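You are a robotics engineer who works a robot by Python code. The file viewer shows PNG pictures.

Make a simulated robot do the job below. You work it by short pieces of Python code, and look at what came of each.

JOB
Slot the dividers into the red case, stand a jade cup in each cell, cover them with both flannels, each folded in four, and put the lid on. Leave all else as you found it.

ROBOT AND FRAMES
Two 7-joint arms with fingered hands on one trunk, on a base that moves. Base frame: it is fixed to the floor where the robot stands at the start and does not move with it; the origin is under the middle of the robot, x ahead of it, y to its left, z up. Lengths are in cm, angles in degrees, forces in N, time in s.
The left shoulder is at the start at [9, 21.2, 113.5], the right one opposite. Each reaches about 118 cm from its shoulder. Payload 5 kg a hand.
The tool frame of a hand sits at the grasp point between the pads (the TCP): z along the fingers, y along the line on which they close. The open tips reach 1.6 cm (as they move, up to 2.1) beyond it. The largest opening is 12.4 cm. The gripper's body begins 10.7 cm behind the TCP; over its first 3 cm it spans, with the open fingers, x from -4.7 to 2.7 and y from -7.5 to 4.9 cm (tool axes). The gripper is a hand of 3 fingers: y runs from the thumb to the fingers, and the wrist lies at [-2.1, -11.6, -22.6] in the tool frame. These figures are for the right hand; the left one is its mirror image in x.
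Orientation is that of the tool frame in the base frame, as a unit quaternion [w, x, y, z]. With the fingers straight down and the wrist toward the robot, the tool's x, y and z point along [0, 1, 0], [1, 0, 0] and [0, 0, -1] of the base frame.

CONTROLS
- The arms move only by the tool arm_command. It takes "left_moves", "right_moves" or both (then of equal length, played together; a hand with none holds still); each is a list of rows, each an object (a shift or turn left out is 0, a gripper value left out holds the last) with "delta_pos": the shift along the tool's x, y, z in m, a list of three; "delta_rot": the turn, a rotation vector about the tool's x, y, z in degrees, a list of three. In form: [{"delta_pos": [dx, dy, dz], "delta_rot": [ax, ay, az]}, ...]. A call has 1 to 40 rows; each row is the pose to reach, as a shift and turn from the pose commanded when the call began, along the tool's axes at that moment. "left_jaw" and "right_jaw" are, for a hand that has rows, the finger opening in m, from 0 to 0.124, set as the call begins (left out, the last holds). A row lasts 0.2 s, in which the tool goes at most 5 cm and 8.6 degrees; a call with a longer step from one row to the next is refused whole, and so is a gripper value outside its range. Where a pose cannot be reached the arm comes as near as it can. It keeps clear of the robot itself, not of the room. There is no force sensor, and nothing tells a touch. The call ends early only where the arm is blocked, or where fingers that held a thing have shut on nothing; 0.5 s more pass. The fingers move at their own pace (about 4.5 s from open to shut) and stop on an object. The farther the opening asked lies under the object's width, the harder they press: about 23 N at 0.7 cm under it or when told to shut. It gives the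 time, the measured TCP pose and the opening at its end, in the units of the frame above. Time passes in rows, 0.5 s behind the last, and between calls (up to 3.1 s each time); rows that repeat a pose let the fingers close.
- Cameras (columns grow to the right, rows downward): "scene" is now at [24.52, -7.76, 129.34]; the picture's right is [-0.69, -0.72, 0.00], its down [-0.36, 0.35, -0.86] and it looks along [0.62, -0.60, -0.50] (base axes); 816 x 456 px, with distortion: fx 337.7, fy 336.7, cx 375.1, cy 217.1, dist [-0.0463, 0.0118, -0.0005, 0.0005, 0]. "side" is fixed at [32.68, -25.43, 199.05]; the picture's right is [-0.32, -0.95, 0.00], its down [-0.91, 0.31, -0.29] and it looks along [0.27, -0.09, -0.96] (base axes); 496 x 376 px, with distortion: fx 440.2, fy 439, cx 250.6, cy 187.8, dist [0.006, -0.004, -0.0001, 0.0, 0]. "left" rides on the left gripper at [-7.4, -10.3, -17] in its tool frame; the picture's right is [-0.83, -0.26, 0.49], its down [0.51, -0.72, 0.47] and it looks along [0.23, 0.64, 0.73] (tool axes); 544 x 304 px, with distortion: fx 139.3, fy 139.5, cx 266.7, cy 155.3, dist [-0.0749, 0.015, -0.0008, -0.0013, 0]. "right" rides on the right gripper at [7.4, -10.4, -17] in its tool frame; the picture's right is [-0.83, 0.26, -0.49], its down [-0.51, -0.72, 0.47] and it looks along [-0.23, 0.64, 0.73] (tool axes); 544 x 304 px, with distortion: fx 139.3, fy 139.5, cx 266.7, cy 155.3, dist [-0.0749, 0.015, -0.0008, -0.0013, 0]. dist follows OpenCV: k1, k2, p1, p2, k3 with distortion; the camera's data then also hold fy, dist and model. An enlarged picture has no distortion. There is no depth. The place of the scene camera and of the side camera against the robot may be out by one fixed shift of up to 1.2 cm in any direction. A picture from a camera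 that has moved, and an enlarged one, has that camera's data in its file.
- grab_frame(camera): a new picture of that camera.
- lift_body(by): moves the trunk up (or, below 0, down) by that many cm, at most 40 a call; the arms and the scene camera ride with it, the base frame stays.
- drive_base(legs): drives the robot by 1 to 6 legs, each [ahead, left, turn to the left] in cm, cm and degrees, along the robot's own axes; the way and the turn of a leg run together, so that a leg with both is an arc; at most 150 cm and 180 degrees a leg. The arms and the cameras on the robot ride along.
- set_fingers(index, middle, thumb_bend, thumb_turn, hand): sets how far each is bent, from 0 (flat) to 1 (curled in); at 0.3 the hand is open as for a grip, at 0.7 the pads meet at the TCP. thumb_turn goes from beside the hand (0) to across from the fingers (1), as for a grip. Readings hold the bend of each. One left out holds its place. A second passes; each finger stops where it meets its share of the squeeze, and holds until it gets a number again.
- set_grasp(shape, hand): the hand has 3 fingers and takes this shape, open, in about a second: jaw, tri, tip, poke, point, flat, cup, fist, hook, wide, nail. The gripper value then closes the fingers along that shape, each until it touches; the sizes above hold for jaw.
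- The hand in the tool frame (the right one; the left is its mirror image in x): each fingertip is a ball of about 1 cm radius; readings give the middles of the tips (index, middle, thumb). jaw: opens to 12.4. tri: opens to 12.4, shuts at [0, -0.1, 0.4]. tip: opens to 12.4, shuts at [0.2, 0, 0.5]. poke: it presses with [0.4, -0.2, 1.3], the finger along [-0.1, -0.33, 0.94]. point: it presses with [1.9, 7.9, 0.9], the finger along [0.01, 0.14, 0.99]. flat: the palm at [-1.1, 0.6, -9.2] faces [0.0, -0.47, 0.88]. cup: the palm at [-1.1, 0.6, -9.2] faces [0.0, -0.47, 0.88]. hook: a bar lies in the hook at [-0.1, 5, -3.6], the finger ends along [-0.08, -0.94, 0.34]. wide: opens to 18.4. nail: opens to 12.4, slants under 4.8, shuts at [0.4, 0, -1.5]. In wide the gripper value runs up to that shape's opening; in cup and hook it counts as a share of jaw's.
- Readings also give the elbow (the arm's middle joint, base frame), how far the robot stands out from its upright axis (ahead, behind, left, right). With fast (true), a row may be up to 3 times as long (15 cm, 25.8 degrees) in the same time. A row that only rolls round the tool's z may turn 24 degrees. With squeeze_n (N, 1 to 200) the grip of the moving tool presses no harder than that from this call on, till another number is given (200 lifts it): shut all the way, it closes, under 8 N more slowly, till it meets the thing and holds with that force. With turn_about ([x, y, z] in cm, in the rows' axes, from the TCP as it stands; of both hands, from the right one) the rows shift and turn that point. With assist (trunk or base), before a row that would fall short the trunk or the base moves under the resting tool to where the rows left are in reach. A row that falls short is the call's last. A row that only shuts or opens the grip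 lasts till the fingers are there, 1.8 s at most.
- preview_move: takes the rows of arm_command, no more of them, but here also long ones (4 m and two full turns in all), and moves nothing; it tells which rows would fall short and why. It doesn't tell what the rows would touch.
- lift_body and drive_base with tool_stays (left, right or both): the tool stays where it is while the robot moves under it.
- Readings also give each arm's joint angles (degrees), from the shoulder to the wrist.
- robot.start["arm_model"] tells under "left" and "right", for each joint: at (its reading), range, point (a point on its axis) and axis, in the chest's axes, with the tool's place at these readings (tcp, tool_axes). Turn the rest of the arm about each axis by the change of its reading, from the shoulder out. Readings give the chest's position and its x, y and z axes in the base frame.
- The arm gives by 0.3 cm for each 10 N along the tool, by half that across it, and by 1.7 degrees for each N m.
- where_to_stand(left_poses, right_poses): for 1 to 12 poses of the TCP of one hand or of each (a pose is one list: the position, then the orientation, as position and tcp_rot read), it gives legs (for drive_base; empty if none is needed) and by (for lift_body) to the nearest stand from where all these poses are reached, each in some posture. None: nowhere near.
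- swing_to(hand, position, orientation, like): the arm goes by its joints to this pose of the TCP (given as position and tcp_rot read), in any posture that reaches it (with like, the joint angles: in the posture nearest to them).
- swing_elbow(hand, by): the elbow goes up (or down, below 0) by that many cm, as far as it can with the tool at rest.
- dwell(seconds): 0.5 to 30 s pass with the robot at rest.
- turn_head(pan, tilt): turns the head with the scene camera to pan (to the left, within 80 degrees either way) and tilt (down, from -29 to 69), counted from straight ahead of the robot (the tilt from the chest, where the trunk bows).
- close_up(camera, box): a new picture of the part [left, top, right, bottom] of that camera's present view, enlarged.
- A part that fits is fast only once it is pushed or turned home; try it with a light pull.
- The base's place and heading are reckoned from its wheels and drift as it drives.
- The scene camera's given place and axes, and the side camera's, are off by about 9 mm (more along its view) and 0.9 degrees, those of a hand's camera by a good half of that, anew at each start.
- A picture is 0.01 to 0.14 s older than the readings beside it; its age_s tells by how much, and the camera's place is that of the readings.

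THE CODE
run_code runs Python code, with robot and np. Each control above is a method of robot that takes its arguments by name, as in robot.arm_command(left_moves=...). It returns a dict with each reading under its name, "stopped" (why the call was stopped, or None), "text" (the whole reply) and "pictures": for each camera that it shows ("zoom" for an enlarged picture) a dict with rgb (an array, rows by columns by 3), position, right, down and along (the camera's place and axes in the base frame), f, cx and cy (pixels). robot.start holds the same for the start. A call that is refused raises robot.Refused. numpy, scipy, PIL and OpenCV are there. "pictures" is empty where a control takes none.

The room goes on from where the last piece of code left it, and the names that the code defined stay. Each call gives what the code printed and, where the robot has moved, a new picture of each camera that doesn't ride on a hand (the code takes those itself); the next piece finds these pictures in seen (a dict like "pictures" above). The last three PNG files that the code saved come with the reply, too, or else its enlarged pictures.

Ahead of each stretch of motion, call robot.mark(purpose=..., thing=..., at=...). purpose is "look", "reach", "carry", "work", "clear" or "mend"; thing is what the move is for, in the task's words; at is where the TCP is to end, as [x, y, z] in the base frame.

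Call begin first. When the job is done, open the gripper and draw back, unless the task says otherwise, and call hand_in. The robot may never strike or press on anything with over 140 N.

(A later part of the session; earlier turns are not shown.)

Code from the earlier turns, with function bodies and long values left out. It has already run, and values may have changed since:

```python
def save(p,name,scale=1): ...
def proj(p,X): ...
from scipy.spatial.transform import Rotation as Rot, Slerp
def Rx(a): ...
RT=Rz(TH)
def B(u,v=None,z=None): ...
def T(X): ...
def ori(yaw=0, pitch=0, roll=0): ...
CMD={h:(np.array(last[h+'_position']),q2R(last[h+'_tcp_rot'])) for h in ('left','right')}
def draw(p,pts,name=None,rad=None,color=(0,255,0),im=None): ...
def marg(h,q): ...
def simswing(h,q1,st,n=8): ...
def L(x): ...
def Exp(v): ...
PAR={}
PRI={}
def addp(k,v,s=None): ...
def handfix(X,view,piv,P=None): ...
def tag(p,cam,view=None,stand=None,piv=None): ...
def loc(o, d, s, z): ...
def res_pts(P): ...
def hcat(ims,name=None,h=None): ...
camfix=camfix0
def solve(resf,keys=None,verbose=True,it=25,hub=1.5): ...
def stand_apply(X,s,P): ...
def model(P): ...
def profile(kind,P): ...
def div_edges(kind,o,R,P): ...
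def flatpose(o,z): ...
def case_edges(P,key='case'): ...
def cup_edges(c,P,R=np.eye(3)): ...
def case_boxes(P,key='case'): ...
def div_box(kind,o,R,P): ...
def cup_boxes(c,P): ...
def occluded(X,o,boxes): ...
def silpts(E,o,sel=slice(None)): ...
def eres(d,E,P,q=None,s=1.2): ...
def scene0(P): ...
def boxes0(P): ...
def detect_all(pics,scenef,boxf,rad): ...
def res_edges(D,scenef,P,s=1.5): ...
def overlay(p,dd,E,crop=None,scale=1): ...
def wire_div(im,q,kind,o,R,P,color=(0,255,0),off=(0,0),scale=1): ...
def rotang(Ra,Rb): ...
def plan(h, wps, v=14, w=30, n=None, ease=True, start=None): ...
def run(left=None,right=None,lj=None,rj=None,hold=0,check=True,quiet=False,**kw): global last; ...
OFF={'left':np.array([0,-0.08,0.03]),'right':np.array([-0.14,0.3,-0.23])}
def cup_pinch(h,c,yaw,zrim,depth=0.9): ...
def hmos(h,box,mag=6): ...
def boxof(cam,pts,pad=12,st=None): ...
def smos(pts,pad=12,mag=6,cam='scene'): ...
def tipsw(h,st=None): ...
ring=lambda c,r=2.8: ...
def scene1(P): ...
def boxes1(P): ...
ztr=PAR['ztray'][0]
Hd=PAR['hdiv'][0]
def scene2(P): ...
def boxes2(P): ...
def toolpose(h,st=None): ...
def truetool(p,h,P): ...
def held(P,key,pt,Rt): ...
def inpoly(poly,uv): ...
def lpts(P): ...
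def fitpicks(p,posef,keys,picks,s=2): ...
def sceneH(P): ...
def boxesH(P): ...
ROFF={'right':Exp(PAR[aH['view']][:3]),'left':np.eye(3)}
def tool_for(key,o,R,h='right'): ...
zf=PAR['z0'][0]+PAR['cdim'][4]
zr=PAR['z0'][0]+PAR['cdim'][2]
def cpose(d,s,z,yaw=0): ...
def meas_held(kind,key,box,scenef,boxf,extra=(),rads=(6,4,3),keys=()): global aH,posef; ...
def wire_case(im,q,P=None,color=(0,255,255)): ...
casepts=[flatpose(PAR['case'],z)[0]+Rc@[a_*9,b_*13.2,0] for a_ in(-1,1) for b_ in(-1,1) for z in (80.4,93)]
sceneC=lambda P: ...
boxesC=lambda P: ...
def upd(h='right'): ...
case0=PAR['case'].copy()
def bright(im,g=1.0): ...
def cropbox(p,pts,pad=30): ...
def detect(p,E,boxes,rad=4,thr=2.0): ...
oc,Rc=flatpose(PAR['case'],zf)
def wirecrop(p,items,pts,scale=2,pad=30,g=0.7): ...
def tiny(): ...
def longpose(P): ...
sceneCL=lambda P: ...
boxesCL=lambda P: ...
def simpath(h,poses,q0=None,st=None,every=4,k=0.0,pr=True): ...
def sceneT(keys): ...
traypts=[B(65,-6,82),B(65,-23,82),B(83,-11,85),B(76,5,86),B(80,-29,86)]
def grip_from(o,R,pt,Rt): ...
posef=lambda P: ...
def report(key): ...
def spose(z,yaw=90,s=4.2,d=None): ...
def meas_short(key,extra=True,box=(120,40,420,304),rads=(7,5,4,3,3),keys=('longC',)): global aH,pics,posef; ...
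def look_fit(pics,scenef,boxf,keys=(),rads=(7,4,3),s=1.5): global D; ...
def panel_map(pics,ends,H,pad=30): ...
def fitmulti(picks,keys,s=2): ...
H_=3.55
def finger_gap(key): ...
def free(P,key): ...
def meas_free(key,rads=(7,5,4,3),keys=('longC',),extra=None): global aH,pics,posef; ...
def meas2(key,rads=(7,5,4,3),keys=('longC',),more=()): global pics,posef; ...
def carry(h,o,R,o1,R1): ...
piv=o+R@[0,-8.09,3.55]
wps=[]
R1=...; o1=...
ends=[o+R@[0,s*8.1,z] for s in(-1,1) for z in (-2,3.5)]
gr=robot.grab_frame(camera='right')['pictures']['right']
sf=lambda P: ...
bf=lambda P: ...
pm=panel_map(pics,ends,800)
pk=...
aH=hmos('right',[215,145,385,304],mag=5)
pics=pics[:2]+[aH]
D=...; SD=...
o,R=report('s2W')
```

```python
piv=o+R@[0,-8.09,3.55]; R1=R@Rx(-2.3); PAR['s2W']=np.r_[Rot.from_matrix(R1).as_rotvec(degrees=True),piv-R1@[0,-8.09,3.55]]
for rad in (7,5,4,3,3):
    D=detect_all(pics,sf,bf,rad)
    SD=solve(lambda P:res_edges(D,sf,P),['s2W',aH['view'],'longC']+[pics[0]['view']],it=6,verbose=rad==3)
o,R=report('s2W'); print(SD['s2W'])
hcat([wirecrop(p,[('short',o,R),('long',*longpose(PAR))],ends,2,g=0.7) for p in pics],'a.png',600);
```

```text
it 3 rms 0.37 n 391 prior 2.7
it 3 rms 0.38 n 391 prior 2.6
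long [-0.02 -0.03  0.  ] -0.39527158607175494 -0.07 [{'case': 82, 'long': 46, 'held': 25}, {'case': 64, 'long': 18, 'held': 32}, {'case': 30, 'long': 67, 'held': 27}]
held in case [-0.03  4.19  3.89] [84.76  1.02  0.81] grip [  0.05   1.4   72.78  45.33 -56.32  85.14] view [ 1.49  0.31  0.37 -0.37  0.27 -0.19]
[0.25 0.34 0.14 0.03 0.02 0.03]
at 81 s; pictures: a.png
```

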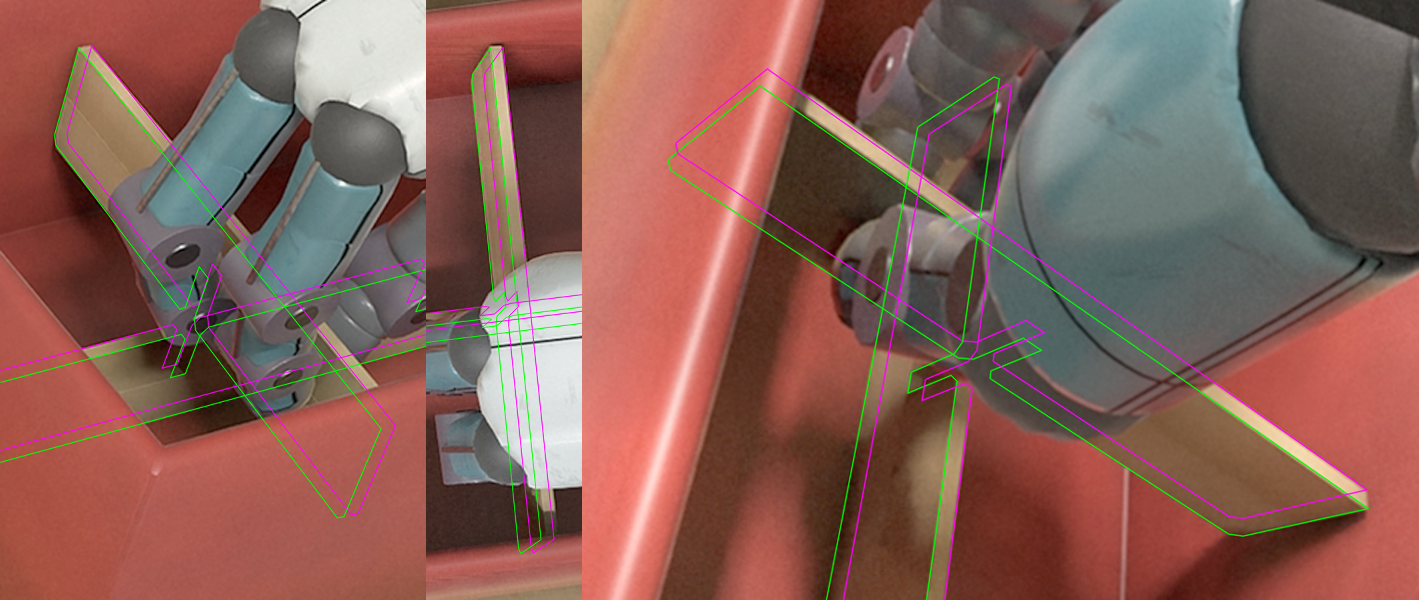

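```python
def upd(h='right'):
    pt,Rt=truetool(aH,h,PAR); OFF[h]=pt-CMD[h][0]; ROFF[h]=Rt@CMD[h][1].T
upd()
robot.mark(purpose='work',thing='short divider',at=L(carry('right',o,R,*cpose(-0.04,4.19,zf,90))[0]))
def step(key,targets,v=2,w=8,hold=1):
    o,R=free(PAR,key)
    r=run(right=plan('right',[carry('right',o,R,*t)+(v,) for t in targets],w=w),hold=hold)
    PAR[key]=np.r_[Rot.from_matrix(targets[-1][1]).as_rotvec(degrees=True),targets[-1][0]]
def meas3(key,box=(215,145,385,304),rads=(6,4,3,3),scenef=None,boxf=None,keys=('longC',)):
    global aH,posef,pics
    scenef=scenef or sceneCL; boxf=boxf or boxesCL
    aH=hmos('right',list(box),mag=5); posef=lambda P:free(P,key)
    PAR[aH['view']][:3]=Rot.from_matrix(ROFF['right']).as_rotvec(degrees=True); PRI[aH['view']]=(PAR[aH['view']].copy(),np.array([.3,.3,.3,.15,.15,.15]))
    pics=[smos(casepts,5),smos(casepts,5,cam='side'),aH]
    PRI[key]=(PAR[key].copy(),np.array([1.5,1.5,1.5,.3,.3,.3]))
    sf=lambda P:dict(scenef(P),held=div_edges('short',*posef(P),P)); bf=lambda P:dict(boxf(P),held=[div_box('short',*posef(P),P)])
    look_fit(pics,sf,bf,[key]+list(keys),rads=rads)
    o,R=report(key); ends=[o+R@[0,s*8.1,z] for s in(-1,1) for z in (-2,3.5)]
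    hcat([wirecrop(p,[('short',o,R),('long',*longpose(PAR))],ends,2,g=0.7) for p in pics],'a.png',560)
    return o,R
step('s2W',[cpose(-0.04,4.19,zf+3.3,86.5),cpose(-0.04,4.19,zf+2.15,88.5)])
o,R=meas3('s2W')
```

```text
t 83.1 None
right T [ 52.49 -45.93  86.46] err [ 0.04  0.1  -0.05] 0.3 open 0.33 q [  77   29  -40   53   90  -99 -104] elb [ 10. -44. 108.]
  tips [[0.93, 0.89, 0.35], [-1.6, 0.95, 0.39], [-0.02, -0.99, 0.12]] [0.7, 0.7, 0.69, 1.0]
it 4 rms 0.34 n 370 prior 4.9
long [-0.   -0.02  0.  ] -0.37159611499897044 -0.43 [{'case': 83, 'long': 24, 'held': 28}, {'case': 62, 'long': 29, 'held': 39}, {'case': 26, 'long': 62, 'held': 17}]
held in case [-0.09  4.24  2.23] [90.31 -0.03  1.99] grip [  1.69   1.34  78.33  45.29 -56.26  83.48] view [ 1.44  0.4   0.32 -0.33  0.32 -0.16]
at 83 s; pictures: scene, side, a.png
```

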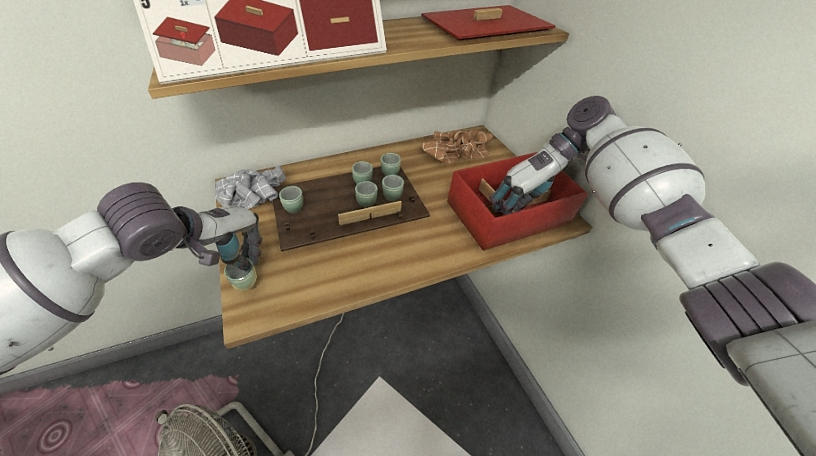

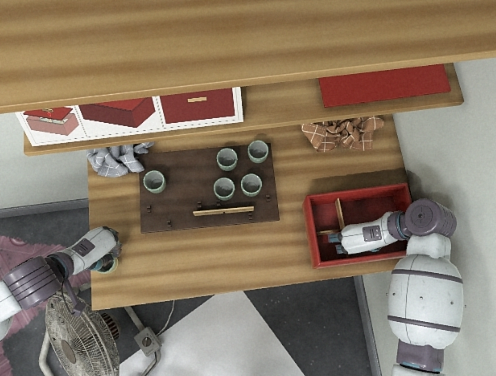

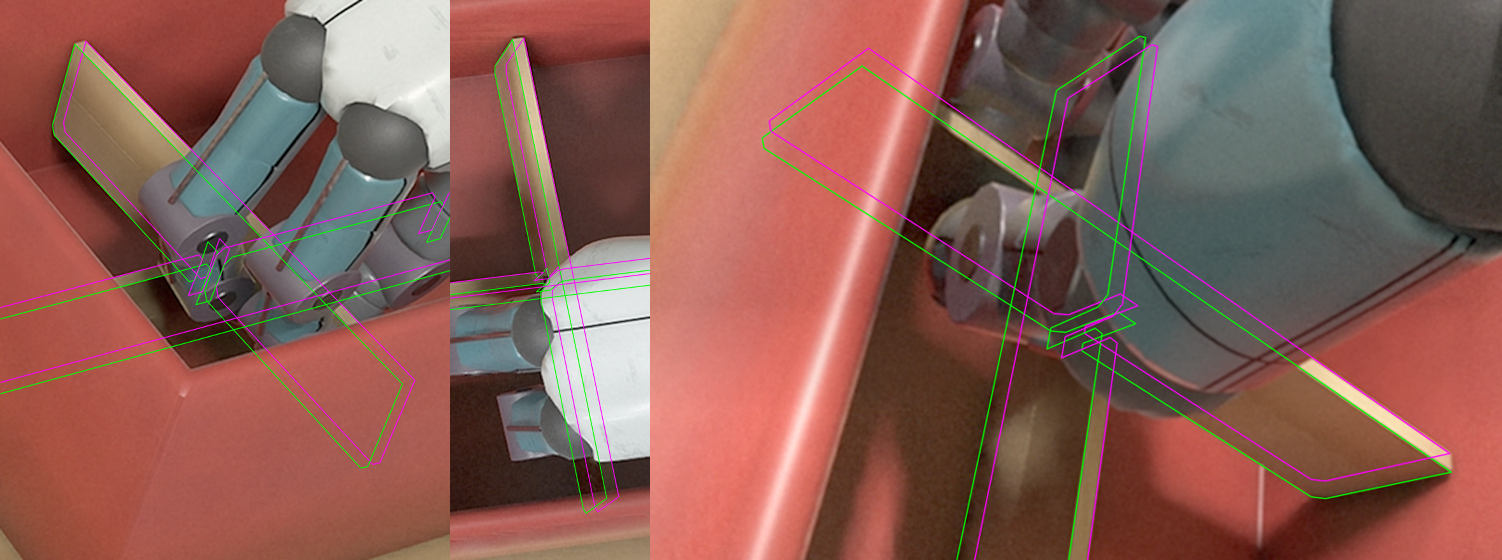

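```python
aH['nomask']=True
t_=cpose(-0.04,4.19,zf+2.1,89.5); PAR['s2W']=np.r_[Rot.from_matrix(t_[1]).as_rotvec(degrees=True),t_[0]]; PRI['s2W']=(PAR['s2W'].copy(),np.array([1.5,1.5,1.5,.3,.3,.3]))
sf=lambda P:dict(sceneCL(P),held=div_edges('short',*posef(P),P)); bf=lambda P:dict(boxesCL(P),held=[div_box('short',*posef(P),P)])
look_fit(pics,sf,bf,['s2W','longC'],rads=(6,4,3,3)); o,R=report('s2W')
ends=[o+R@[0,s*8.1,z] for s in(-1,1) for z in (-2,3.5)]
hcat([wirecrop(p,[('short',o,R),('long',*longpose(PAR))],ends,2,g=0.7) for p in pics],'a.png',560);
```

```text
it 4 rms 0.37 n 379 prior 3.4
long [-0.01  0.01  0.  ] -0.3968329417921933 -0.4 [{'case': 83, 'long': 23, 'held': 29}, {'case': 62, 'long': 28, 'held': 39}, {'case': 30, 'long': 62, 'held': 23}]
held in case [-0.09  4.25  2.23] [90.43 -0.14  1.76] grip [  1.57   1.09  78.46  45.28 -56.25  83.48] view [ 1.45  0.42  0.3  -0.33  0.35 -0.15]
at 83 s; pictures: a.png
```

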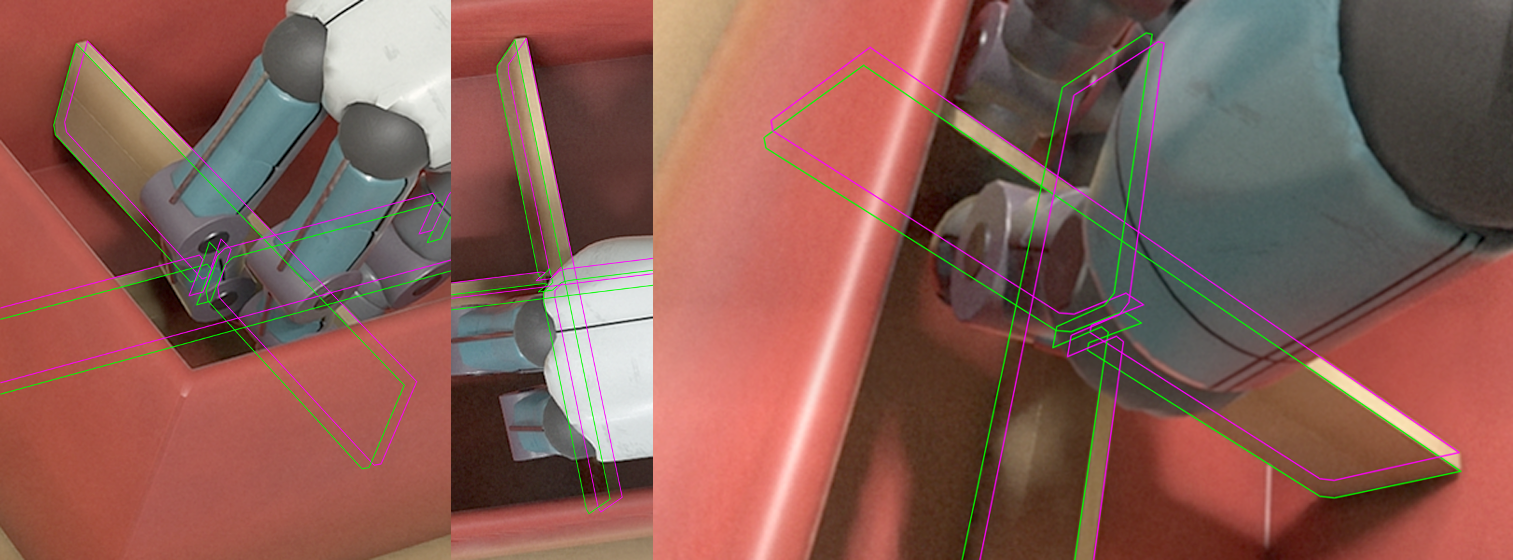

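```python
upd()
step('s2W',[cpose(-0.03,4.2,zf+1.7,90),cpose(-0.03,4.2,zf-0.12,90)],v=2,w=5,hold=2)
PAR['s2W'][5]=zf
o,R=meas3('s2W')
```

```text
t 85.4 None
right T [ 52.42 -45.96  84.08] err [-0.01  0.08  0.04] 0.3 open 0.33 q [  76   29  -39   52   89  -96 -106] elb [ 10. -44. 107.]
  tips [[0.93, 0.89, 0.35], [-1.6, 0.95, 0.39], [-0.02, -0.99, 0.12]] [0.7, 0.7, 0.69, 1.0]
it 3 rms 0.32 n 361 prior 2.7
long [-0.05  0.03  0.  ] -0.24893709579762696 0.05 [{'case': 86, 'long': 17, 'held': 25}, {'case': 67, 'long': 36, 'held': 35}, {'case': 22, 'long': 56, 'held': 17}]
held in case [-0.12  4.15  0.01] [90.47  0.66 -0.49] grip [ -0.86   0.22  78.5   45.23 -56.35  81.26] view [ 1.4   0.5   0.32 -0.3   0.43 -0.18]
at 85 s; pictures: scene, side, a.png
```

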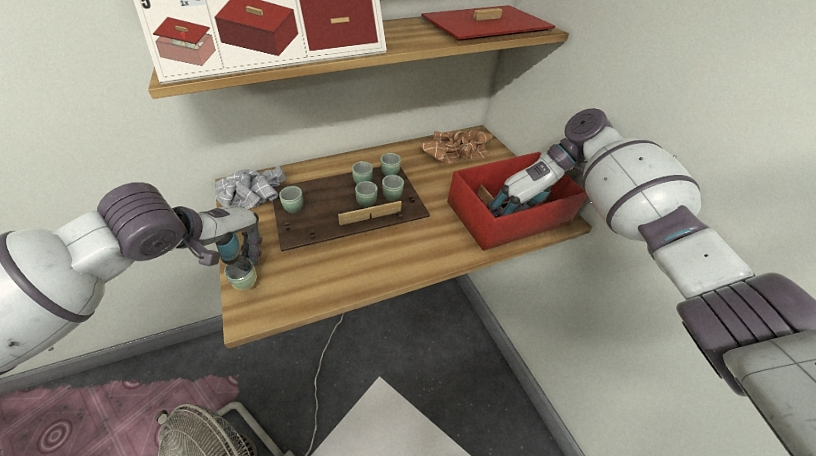

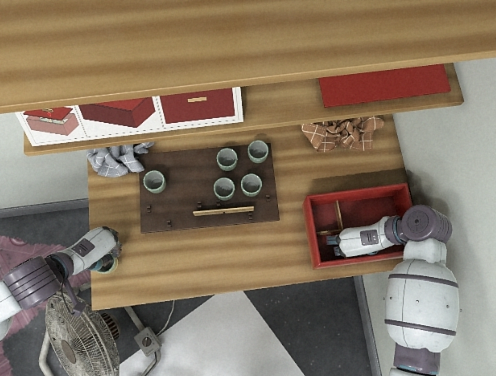

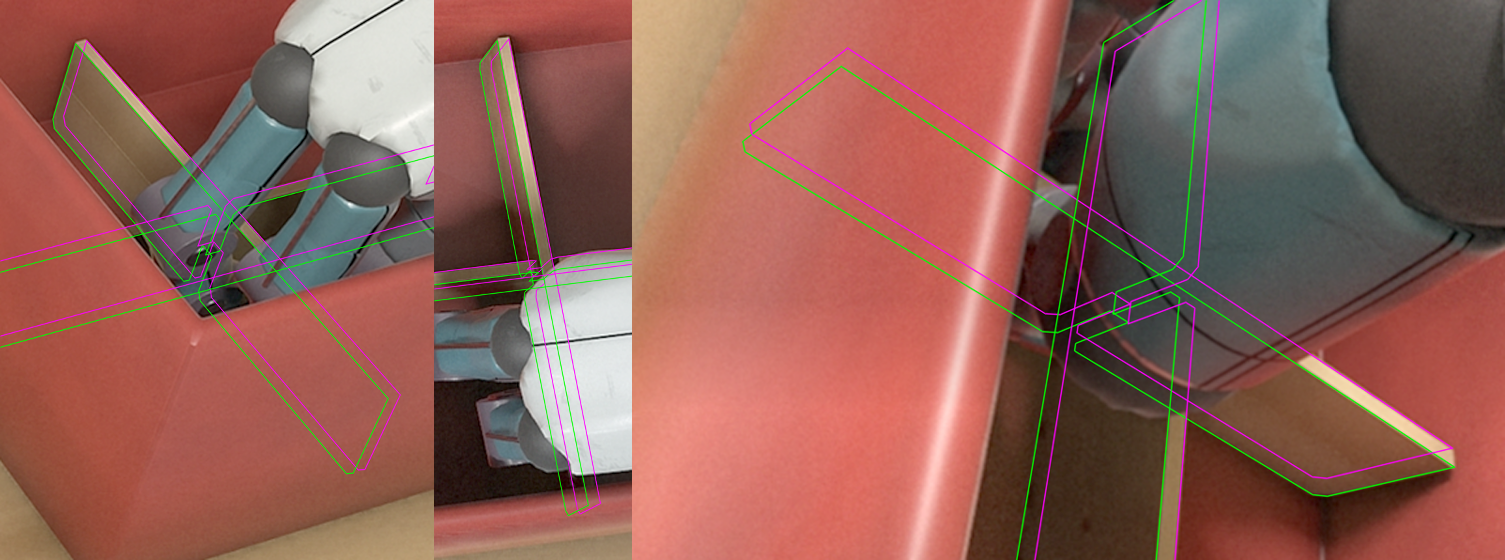

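```python
robot.mark(purpose='clear',thing='short divider',at=L(CMD['right'][0]+[0,0,11]))
r=run(right=[CMD['right']],rj=2.2,check=False,quiet=True)
o1_,R1_=flatpose(PAR['s1'],ztr)
OFF['right']=np.array([-0.33,0.41,-0.22]); ROFF['right']=np.eye(3)
Rg=ori(PAR['s1'][2]+1.5)@Rx(-4.7); ball=o1_+R1_@[0,4.4,Hd-1.25]; pg=ball-Rg@[0,-0.1,0.45]-OFF['right']
p0,R0=CMD['right']
pl=plan('right',[(p0+[0,0,4],R0,8),(p0+B(0.5,1,10.8),R0,14),(B(59,-26,96),ori(40),18),(pg+[0,0,4.6],Rg,13)],w=38)
sp=simpath('right',pl,every=7)
Rp=ori(-90)@Rx(-4.7)
simpath('right',plan('right',[(B(61,-20,96),ori(-20)),(B(60.4,-54,96),Rp),(B(60.4,-54,84),Rp)],start=pl[-1]),q0=sp[-1][0],every=6)
robot.mark(purpose='reach',thing='short divider',at=L(pg))
r=run(right=pl,rj=2.0)
sfT,bfT=sceneT(('s1','c1','c3','c4','c5','c6'))
a=hmos('right',boxof('right',traypts,10)); b=smos(casepts,5); c=smos(casepts,5,cam='side'); d_=hmos('left',boxof('left',traypts,10))
look_fit([a,d_],sfT,bfT); print(PAR[a['view']],[{k:len(d['I']) for k,d in dd.items()} for p,dd in D])
OFF['right']=PAR[a['view']][3:].copy()
sceneCLS=lambda P:dict(sceneCL(P),s2=div_edges('short',*free(P,'s2W'),P)); boxesCLS=lambda P:dict(boxesCL(P),s2=[div_box('short',*free(P,'s2W'),P)])
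look_fit([b,c],sceneCLS,boxesCLS,['s2W','longC','case'],rads=(5,4,3)); posef=lambda P:free(P,'s2W'); aH=a; report('s2W'); print(PAR['case']-case0)
im=draw(camfix(a),tipsw('right'),None,1.0); wire_div(im,camfix(a),'short',o1_,R1_,PAR)
hcat([im,c['rgb']],'a.png',560);
```

```text
6 [ 53. -45.  95.] [ 79  32 -37  62  91 -99 -93] m 16 e 0.0 elb [  9. -45. 109.] wr [ 51. -58. 117.]
   13 [ 60. -25.  96.] [ 72  26 -42  89  65 -77 -21] m 38 e 0.0 elb [ 10. -41. 104.] wr [ 51. -33. 118.]
   20 [ 66. -11.  89.] [ 66  13 -48  92  24 -74  26] m 36 e 0.0 elb [ 14. -30.  97.] wr [ 53. -13. 111.]
   21 [ 66. -11.  89.] [ 66  12 -49  91  23 -74  27] m 35 e 0.0 elb [ 14. -30.  97.] wr [ 53. -13. 110.]
   5 [ 61. -20.  96.] [ 67  16 -42 100  20 -93  40] m 22 e 0.0 elb [ 13. -34.  99.] wr [ 49. -18. 119.]
   11 [ 61. -40.  96.] [ 69  21 -36  90   8 -98  55] m 17 e 0.0 elb [ 12. -37. 101.] wr [ 52. -31. 118.]
   17 [ 60. -54.  96.] [  75   18  -32   70   -4 -103   73] m 12 e 0.0 elb [ 16. -37. 105.] wr [ 58. -41. 118.]
   23 [ 60. -54.  84.] [ 70  16 -33  62  -6 -94  80] m 21 e 0.0 elb [ 15. -35. 101.] wr [ 58. -41. 106.]
t 91.6 None
right T [ 66.09 -10.74  88.85] err [-0.01  0.15 -0.01] 0.3 open 2.02 q [ 66  12 -49  91  23 -74  28] elb [ 14. -30.  97.]
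  tips [[0.89, 1.98, 0.52], [-1.66, 1.95, 0.52], [0.0, -2.1, 0.32]] [0.63, 0.63, 0.63, 1.0]
it 3 rms 0.52 n 318 prior 3.0
[-0.12  0.12 -0.01 -0.29  0.38 -0.34] [{'s1': 67, 'c1': 37, 'c3': 0, 'c4': 14, 'c5': 0, 'c6': 0}, {'s1': 87, 'c1': 25, 'c3': 17, 'c4': 24, 'c5': 23, 'c6': 24}]
it 3 rms 0.24 n 381 prior 0.2
long [-0.04 -0.02  0.  ] -0.22278531928259496 -0.04 [{'case': 66, 'long': 76, 's2': 0}, {'case': 78, 'long': 109, 's2': 52}]
held in case [-0.03  4.15 -0.08] [89.91 -0.01  0.06] grip [  0.06   0.03  77.95  45.32 -56.36  81.17] view [-0.12  0.12 -0.01 -0.29  0.38 -0.34]
[-0.01  0.    0.01]
at 92 s; pictures: scene, side, a.png
```

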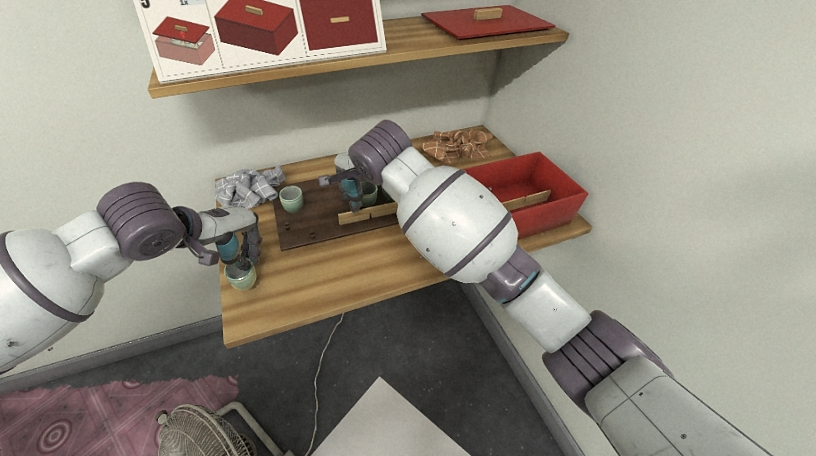

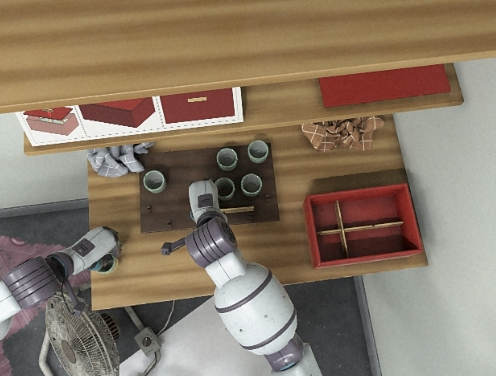

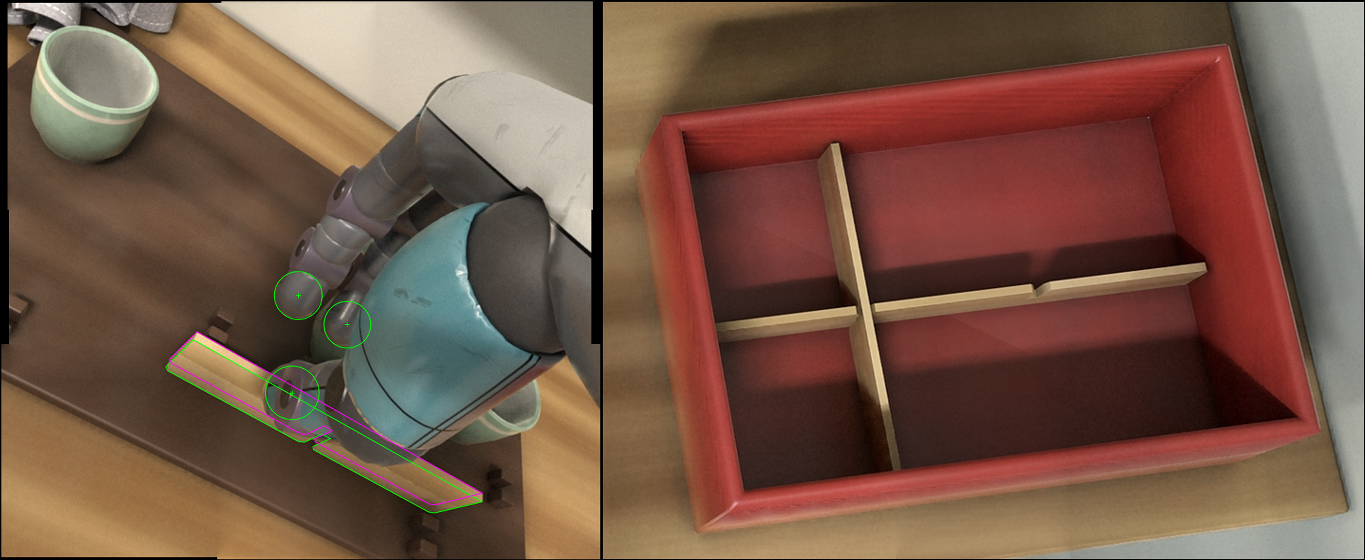

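```python
case0=PAR['case'].copy()
pg=ball-Rg@[0,-0.1,0.45]-OFF['right']
r=run(right=plan('right',[(pg,Rg,5)]),rj=1.7,quiet=True)
r=run(right=[CMD['right']],rj=0,check=False,squeeze_n=19)
addp('s1W',np.r_[Rot.from_matrix(R1_).as_rotvec(degrees=True),o1_],None)
aH=hmos('right',[215,130,385,290]); aH['nomask']=True; d_=hmos('left',boxof('left',traypts,10)); b=smos(traypts,8)
posef=lambda P:free(P,'s1W'); sfT2,bfT2=sceneT(('c1','c3','c4','c5','c6'))
sf=lambda P:dict(sfT2(P),held=div_edges('short',*posef(P),P)); bf=lambda P:dict(bfT2(P),held=[div_box('short',*posef(P),P)])
look_fit([aH,d_,b],sf,bf,['s1W'],rads=(9,6,4,3)); o,R=posef(PAR); print(T(o),Rot.from_matrix(RT.T@R).as_euler('ZYX',degrees=True),[len(dd['held']['I']) for p,dd in D],PAR[aH['view']])
ends=[o+R@[0,s*8.1,z] for s in(-1,1) for z in (0,3.5)]
hcat([wirecrop(p,[('short',o,R)],ends,2,g=1) for p in (aH,d_,b)],'a.png',400);
```

```text
t 94.7 None
right T [ 66.01 -10.8   84.38] err [-0.04  0.07 -0.01] 0.3 open 0.0 q [ 64  12 -50  89  21 -70  27] elb [ 13. -30.  96.]
  tips [[0.81, 1.08, 0.53], [-1.49, 0.98, 0.55], [0.03, -0.83, 0.28]] [0.7, 0.7, 0.7, 1.0]
it 4 rms 0.6 n 305 prior 7.9
[ 65.56 -15.02  81.29] [-3.54  0.85  0.03] [58, 70, 41] [ 0.35 -0.08 -0.19 -0.3   0.29 -0.3 ]
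at 95 s; pictures: scene, side, a.png
```

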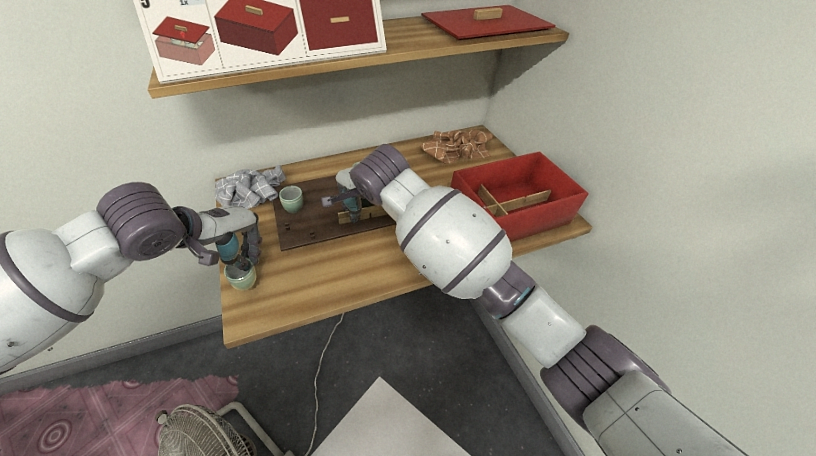

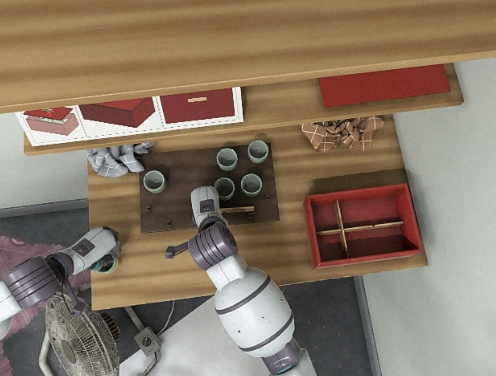

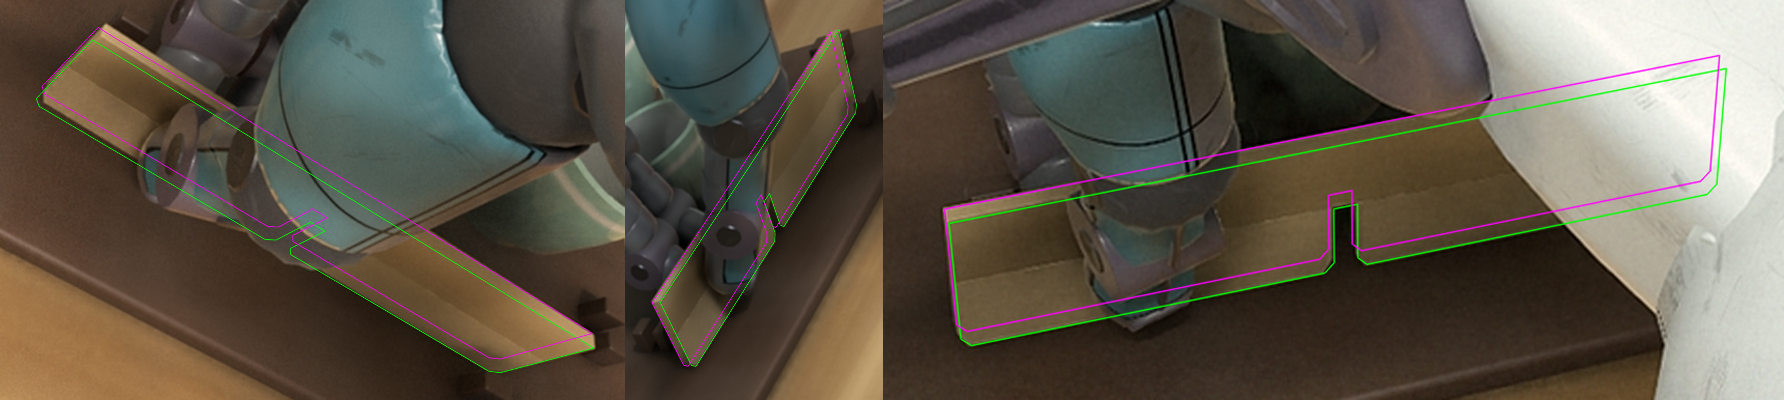

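```python
OFF['right']=np.array([-0.27,0.38,-0.35])
robot.mark(purpose='carry',thing='short divider',at=L(carry('right',o,R,*cpose(0,-4.2,zf,-90))[0]))
ph,Rh=carry('right',o,R,*cpose(0,-4.2,zr+1.5,-70))
p0,R0=CMD['right']
r=run(right=plan('right',[(p0+B(-0.6,0,4),R0,8),(B(62,-20,95.5),ori(-15)@Rx(-4.7),16),(B(60.5,-40,96.5),ori(-52)@Rx(-4.7),19),(ph,Rh,15)],w=36))
t_=cpose(0,-4.2,zr+1.5,-70); PAR['s1W']=np.r_[Rot.from_matrix(t_[1]).as_rotvec(degrees=True),t_[0]]
def meas4(key,box=(150,90,400,304),rads=(9,6,4,3,3),pri=(3,.5)):
    global aH,posef,pics
    aH=hmos('right',list(box),mag=5); aH['nomask']=True; posef=lambda P:free(P,key)
    PAR[aH['view']][:3]=Rot.from_matrix(ROFF['right']).as_rotvec(degrees=True); PRI[aH['view']]=(PAR[aH['view']].copy(),np.array([.5,.5,.5,.2,.2,.2]))
    pics=[smos(casepts,5),smos(casepts,5,cam='side'),aH]
    look_fit([aH],sceneCLS,boxesCLS,rads=(12,8,5))
    PRI[key]=(PAR[key].copy(),np.array([pri[0]]*3+[pri[1]]*3))
    sf=lambda P:dict(sceneCLS(P),held=div_edges('short',*posef(P),P)); bf=lambda P:dict(boxesCLS(P),held=[div_box('short',*posef(P),P)])
    SD=look_fit(pics,sf,bf,[key],rads=rads)
    o,R=report(key); print('sd',SD[key]); ends=[o+R@[0,s*8.1,z] for s in(-1,1) for z in (-2,3.5)]
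    hcat([wirecrop(p,[('short',o,R),('long',*longpose(PAR))],ends,2,g=0.7) for p in pics],'a.png',500)
    return o,R
o,R=meas4('s1W')
```

```text
t 99.0 None
right T [ 60.56 -52.64  95.47] err [-0.01  0.04 -0.1 ] 0.2 open 0.0 q [ 71  23 -32  79   3 -93  59] elb [ 11. -39. 102.]
  tips [[0.81, 1.08, 0.53], [-1.49, 0.98, 0.55], [0.03, -0.83, 0.28]] [0.7, 0.7, 0.7, 1.0]
it 3 rms 0.5 n 159 prior 0.8
it 3 rms 0.38 n 546 prior 2.1
long [-0.04 -0.02  0.  ] -0.22278531928259496 -0.04 [{'case': 68, 'long': 70, 's2': 41, 'held': 17}, {'case': 60, 'long': 41, 's2': 0, 'held': 39}, {'case': 28, 'long': 75, 's2': 49, 'held': 58}]
held in case [ 0.16 -4.14 11.22] [-71.17  -0.3   -0.53] grip [ -0.65   0.14 -83.13  43.78 -64.5   92.47] view [-0.27  0.38 -0.09 -0.23  0.44 -0.27]
sd [0.29 0.28 0.15 0.01 0.02 0.03]
at 99 s; pictures: scene, side, a.png
```

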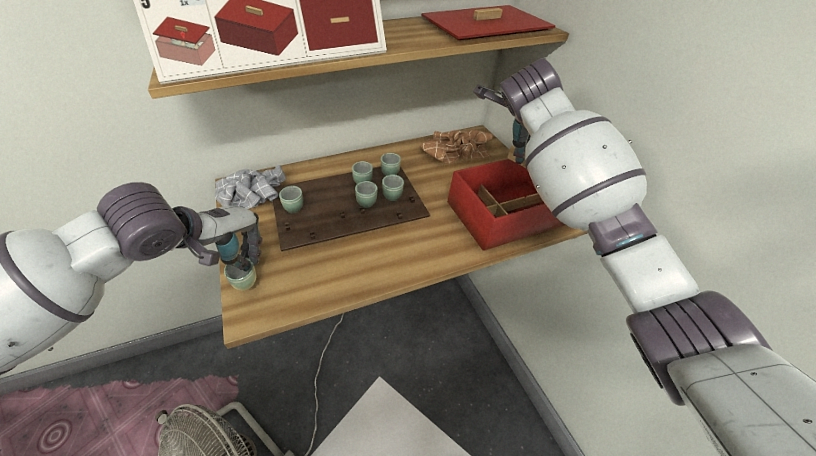

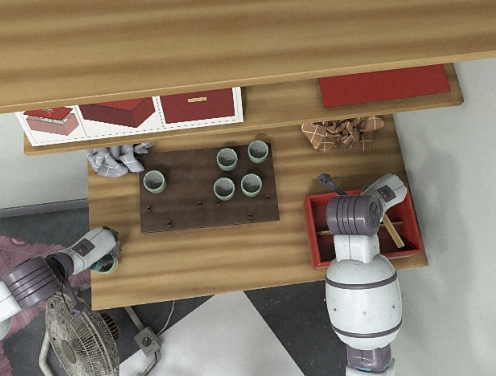

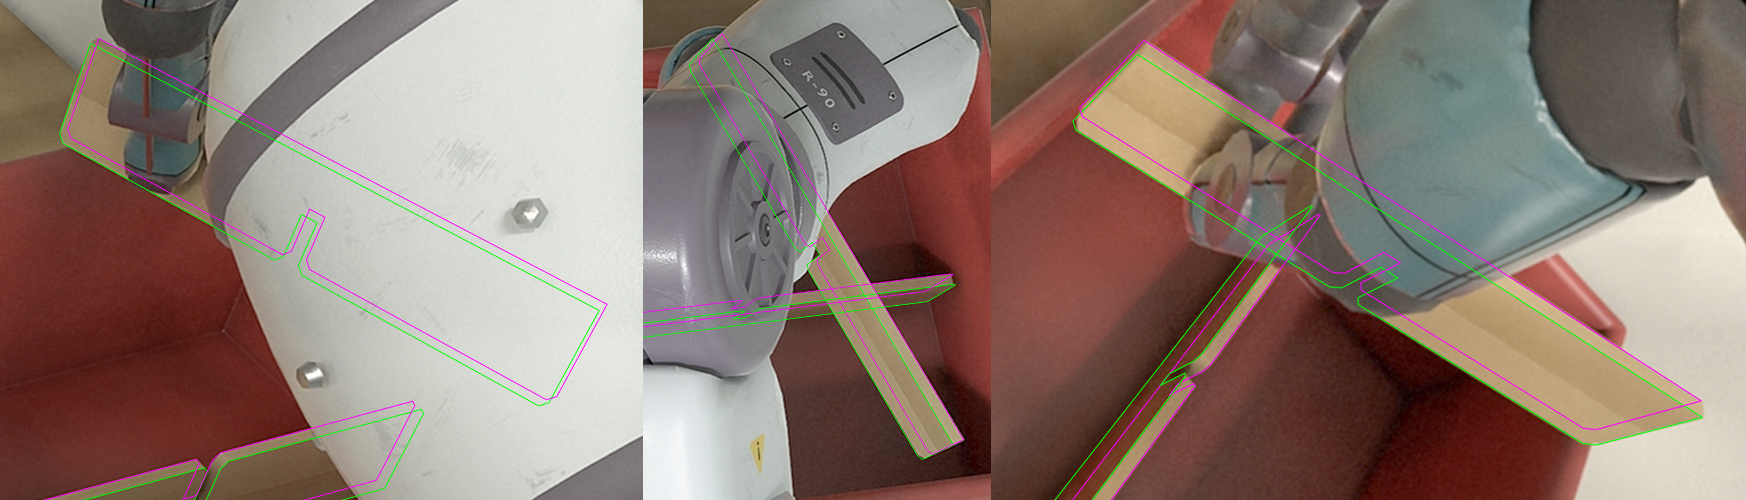

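```python
upd()
step('s1W',[cpose(0,-4.2,zr-1.5,-71),cpose(0,-4.2,zf+4.15,-76)],v=5,w=10)
o,R=meas4('s1W',rads=(6,4,3,3),pri=(2,.3))
```

```text
t 101.4 None
right T [ 60.48 -53.03  88.43] err [-0.04  0.07 -0.11] 0.4 open 0.0 q [ 68  21 -33  74   0 -89  65] elb [ 11. -38. 100.]
  tips [[0.8, 0.98, 0.34], [-1.49, 0.98, 0.55], [-0.07, -0.94, 0.3]] [0.7, 0.7, 0.7, 1.0]
it 3 rms 0.5 n 146 prior 0.4
it 3 rms 0.38 n 483 prior 2.3
long [-0.04 -0.02  0.  ] -0.22278531928259496 -0.04 [{'case': 53, 'long': 34, 's2': 41, 'held': 13}, {'case': 64, 'long': 50, 's2': 1, 'held': 34}, {'case': 24, 'long': 68, 's2': 52, 'held': 49}]
held in case [-0.06 -4.15  4.07] [-74.83  -0.09   0.88] grip [  0.64  -0.74 -86.78  43.57 -64.47  85.33] view [-0.35  0.57 -0.12 -0.28  0.48 -0.34]
sd [0.31 0.29 0.14 0.01 0.02 0.03]
at 101 s; pictures: scene, side, a.png
```

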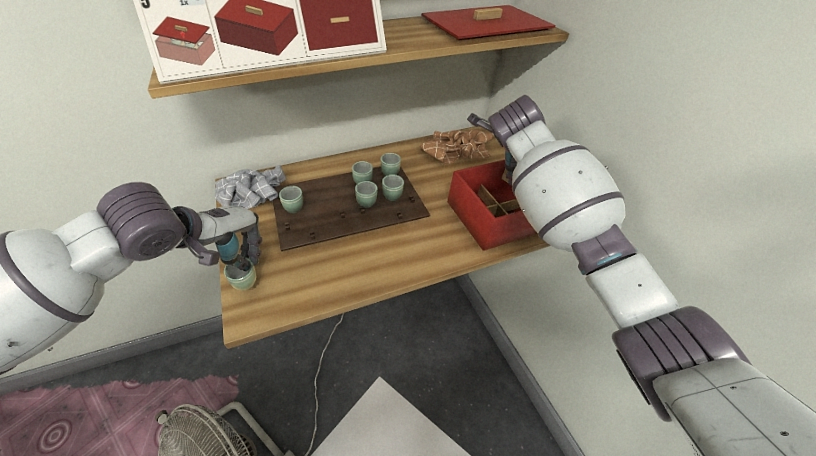

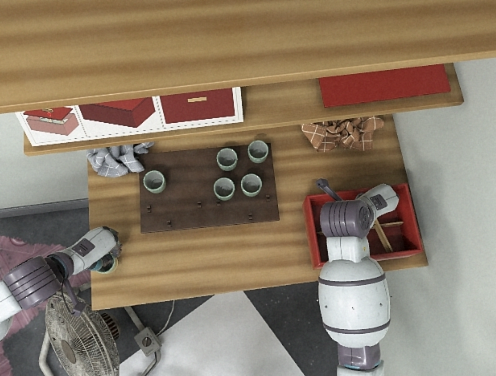

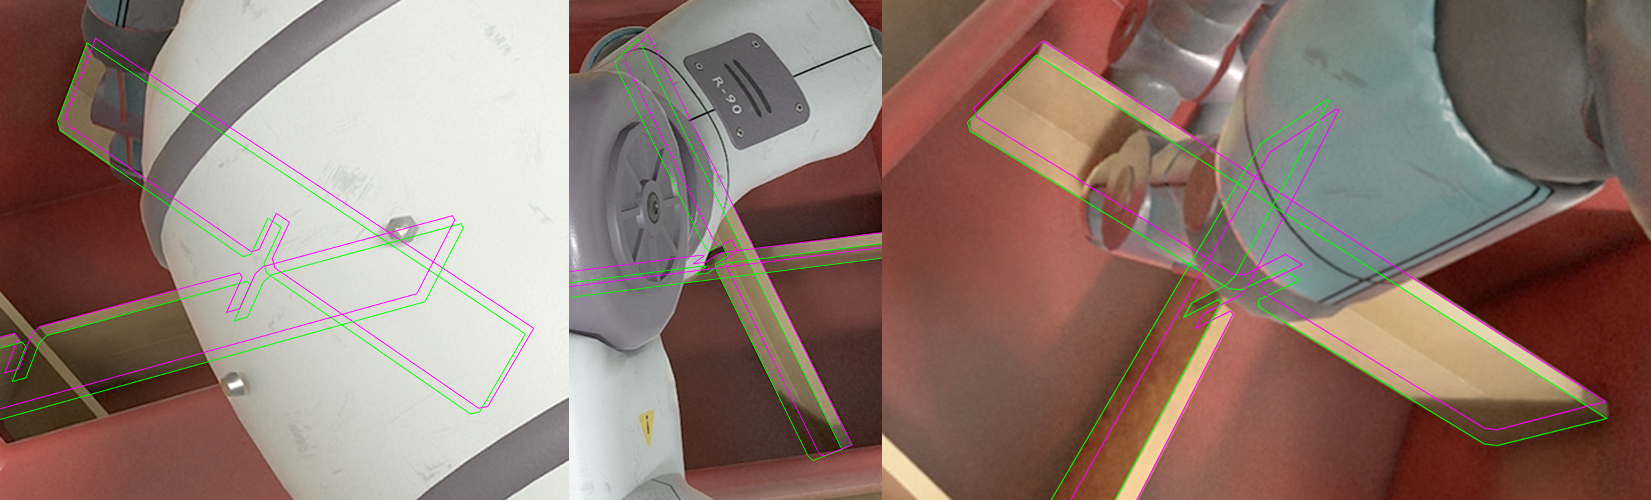

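```python
upd()
robot.mark(purpose='work',thing='short divider',at=L(carry('right',o,R,*cpose(0,-4.2,zf,-90))[0]))
step('s1W',[cpose(0,-4.22,zf+3.85,-86),cpose(0,-4.22,zf+3.3,-89),cpose(0,-4.22,zf+2.2,-90)],v=2,w=12)
o,R=meas4('s1W',rads=(6,4,3,3),pri=(2,.3))
```

```text
t 104.1 None
right T [ 60.79 -54.24  86.49] err [-0.04  0.06 -0.11] 0.2 open 0.0 q [ 71  16 -32  64  -7 -94  76] elb [ 15. -35. 101.]
  tips [[0.8, 0.98, 0.34], [-1.49, 0.98, 0.55], [-0.07, -0.94, 0.3]] [0.7, 0.7, 0.7, 1.0]
it 3 rms 0.51 n 130 prior 2.1
it 3 rms 0.39 n 397 prior 3.4
long [-0.04 -0.02  0.  ] -0.22278531928259496 -0.04 [{'case': 46, 'long': 16, 's2': 34, 'held': 0}, {'case': 51, 'long': 52, 's2': 0, 'held': 37}, {'case': 40, 'long': 53, 's2': 37, 'held': 31}]
held in case [-0.01 -4.18  2.23] [-90.2   -0.48  -0.27] grip [  -0.62   -0.1  -102.16   43.61  -64.51   83.49] view [-0.39  1.   -0.04 -0.32  0.51 -0.36]
sd [0.43 0.49 0.3  0.03 0.03 0.04]
at 104 s; pictures: scene, side, a.png
```

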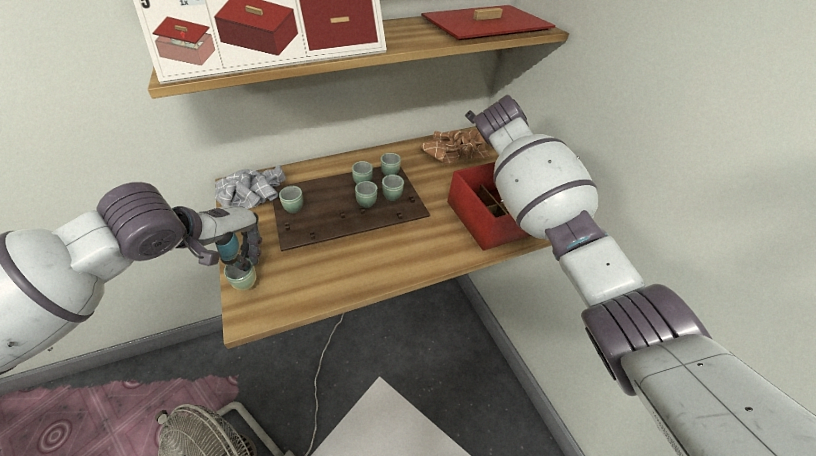

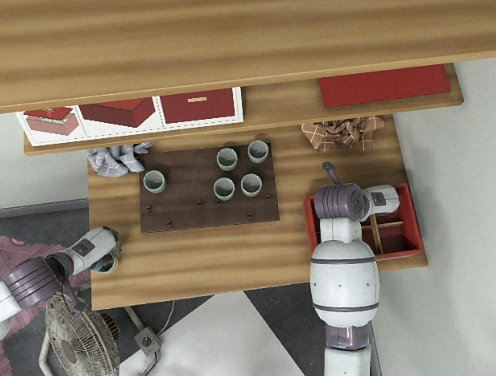

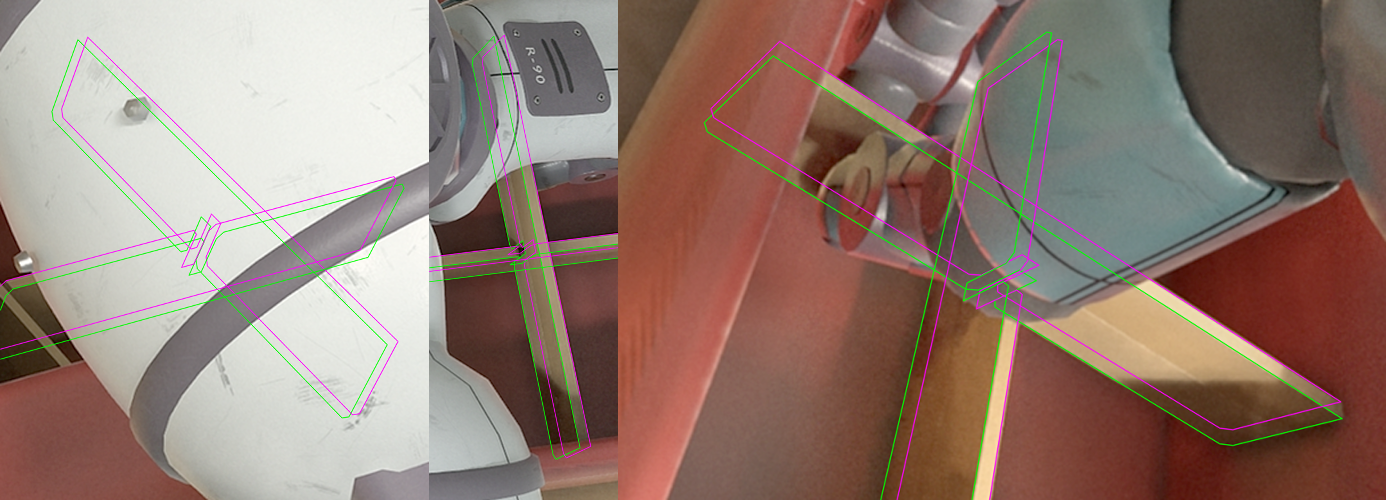

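```python
upd()
step('s1W',[cpose(-0.01,-4.22,zf+1.7,-90),cpose(-0.01,-4.22,zf-0.15,-90)],v=2,w=5,hold=2)
PAR['s1W'][5]=zf
o,R=meas4('s1W',rads=(6,4,3,3),pri=(2,.3))
```

```text
t 106.4 None
right T [ 60.81 -54.21  84.26] err [-0.02  0.13  0.03] 0.3 open 0.0 q [ 70  16 -33  63  -6 -92  77] elb [ 14. -35. 101.]
  tips [[0.8, 0.98, 0.34], [-1.49, 0.98, 0.55], [-0.01, -0.72, 0.23]] [0.7, 0.7, 0.7, 1.0]
it 3 rms 0.53 n 119 prior 0.6
it 4 rms 0.4 n 356 prior 0.9
long [-0.04 -0.02  0.  ] -0.22278531928259496 -0.04 [{'case': 44, 'long': 12, 's2': 28, 'held': 0}, {'case': 55, 'long': 57, 's2': 0, 'held': 23}, {'case': 36, 'long': 49, 's2': 32, 'held': 20}]
held in case [ 0.04 -4.17  0.05] [-89.69  -0.32   0.09] grip [  -0.22   -0.31 -101.65   43.66  -64.51   81.3 ] view [-0.34  1.04 -0.04 -0.37  0.5  -0.37]
sd [0.63 0.75 0.49 0.1  0.04 0.06]
at 106 s; pictures: scene, side, a.png
```

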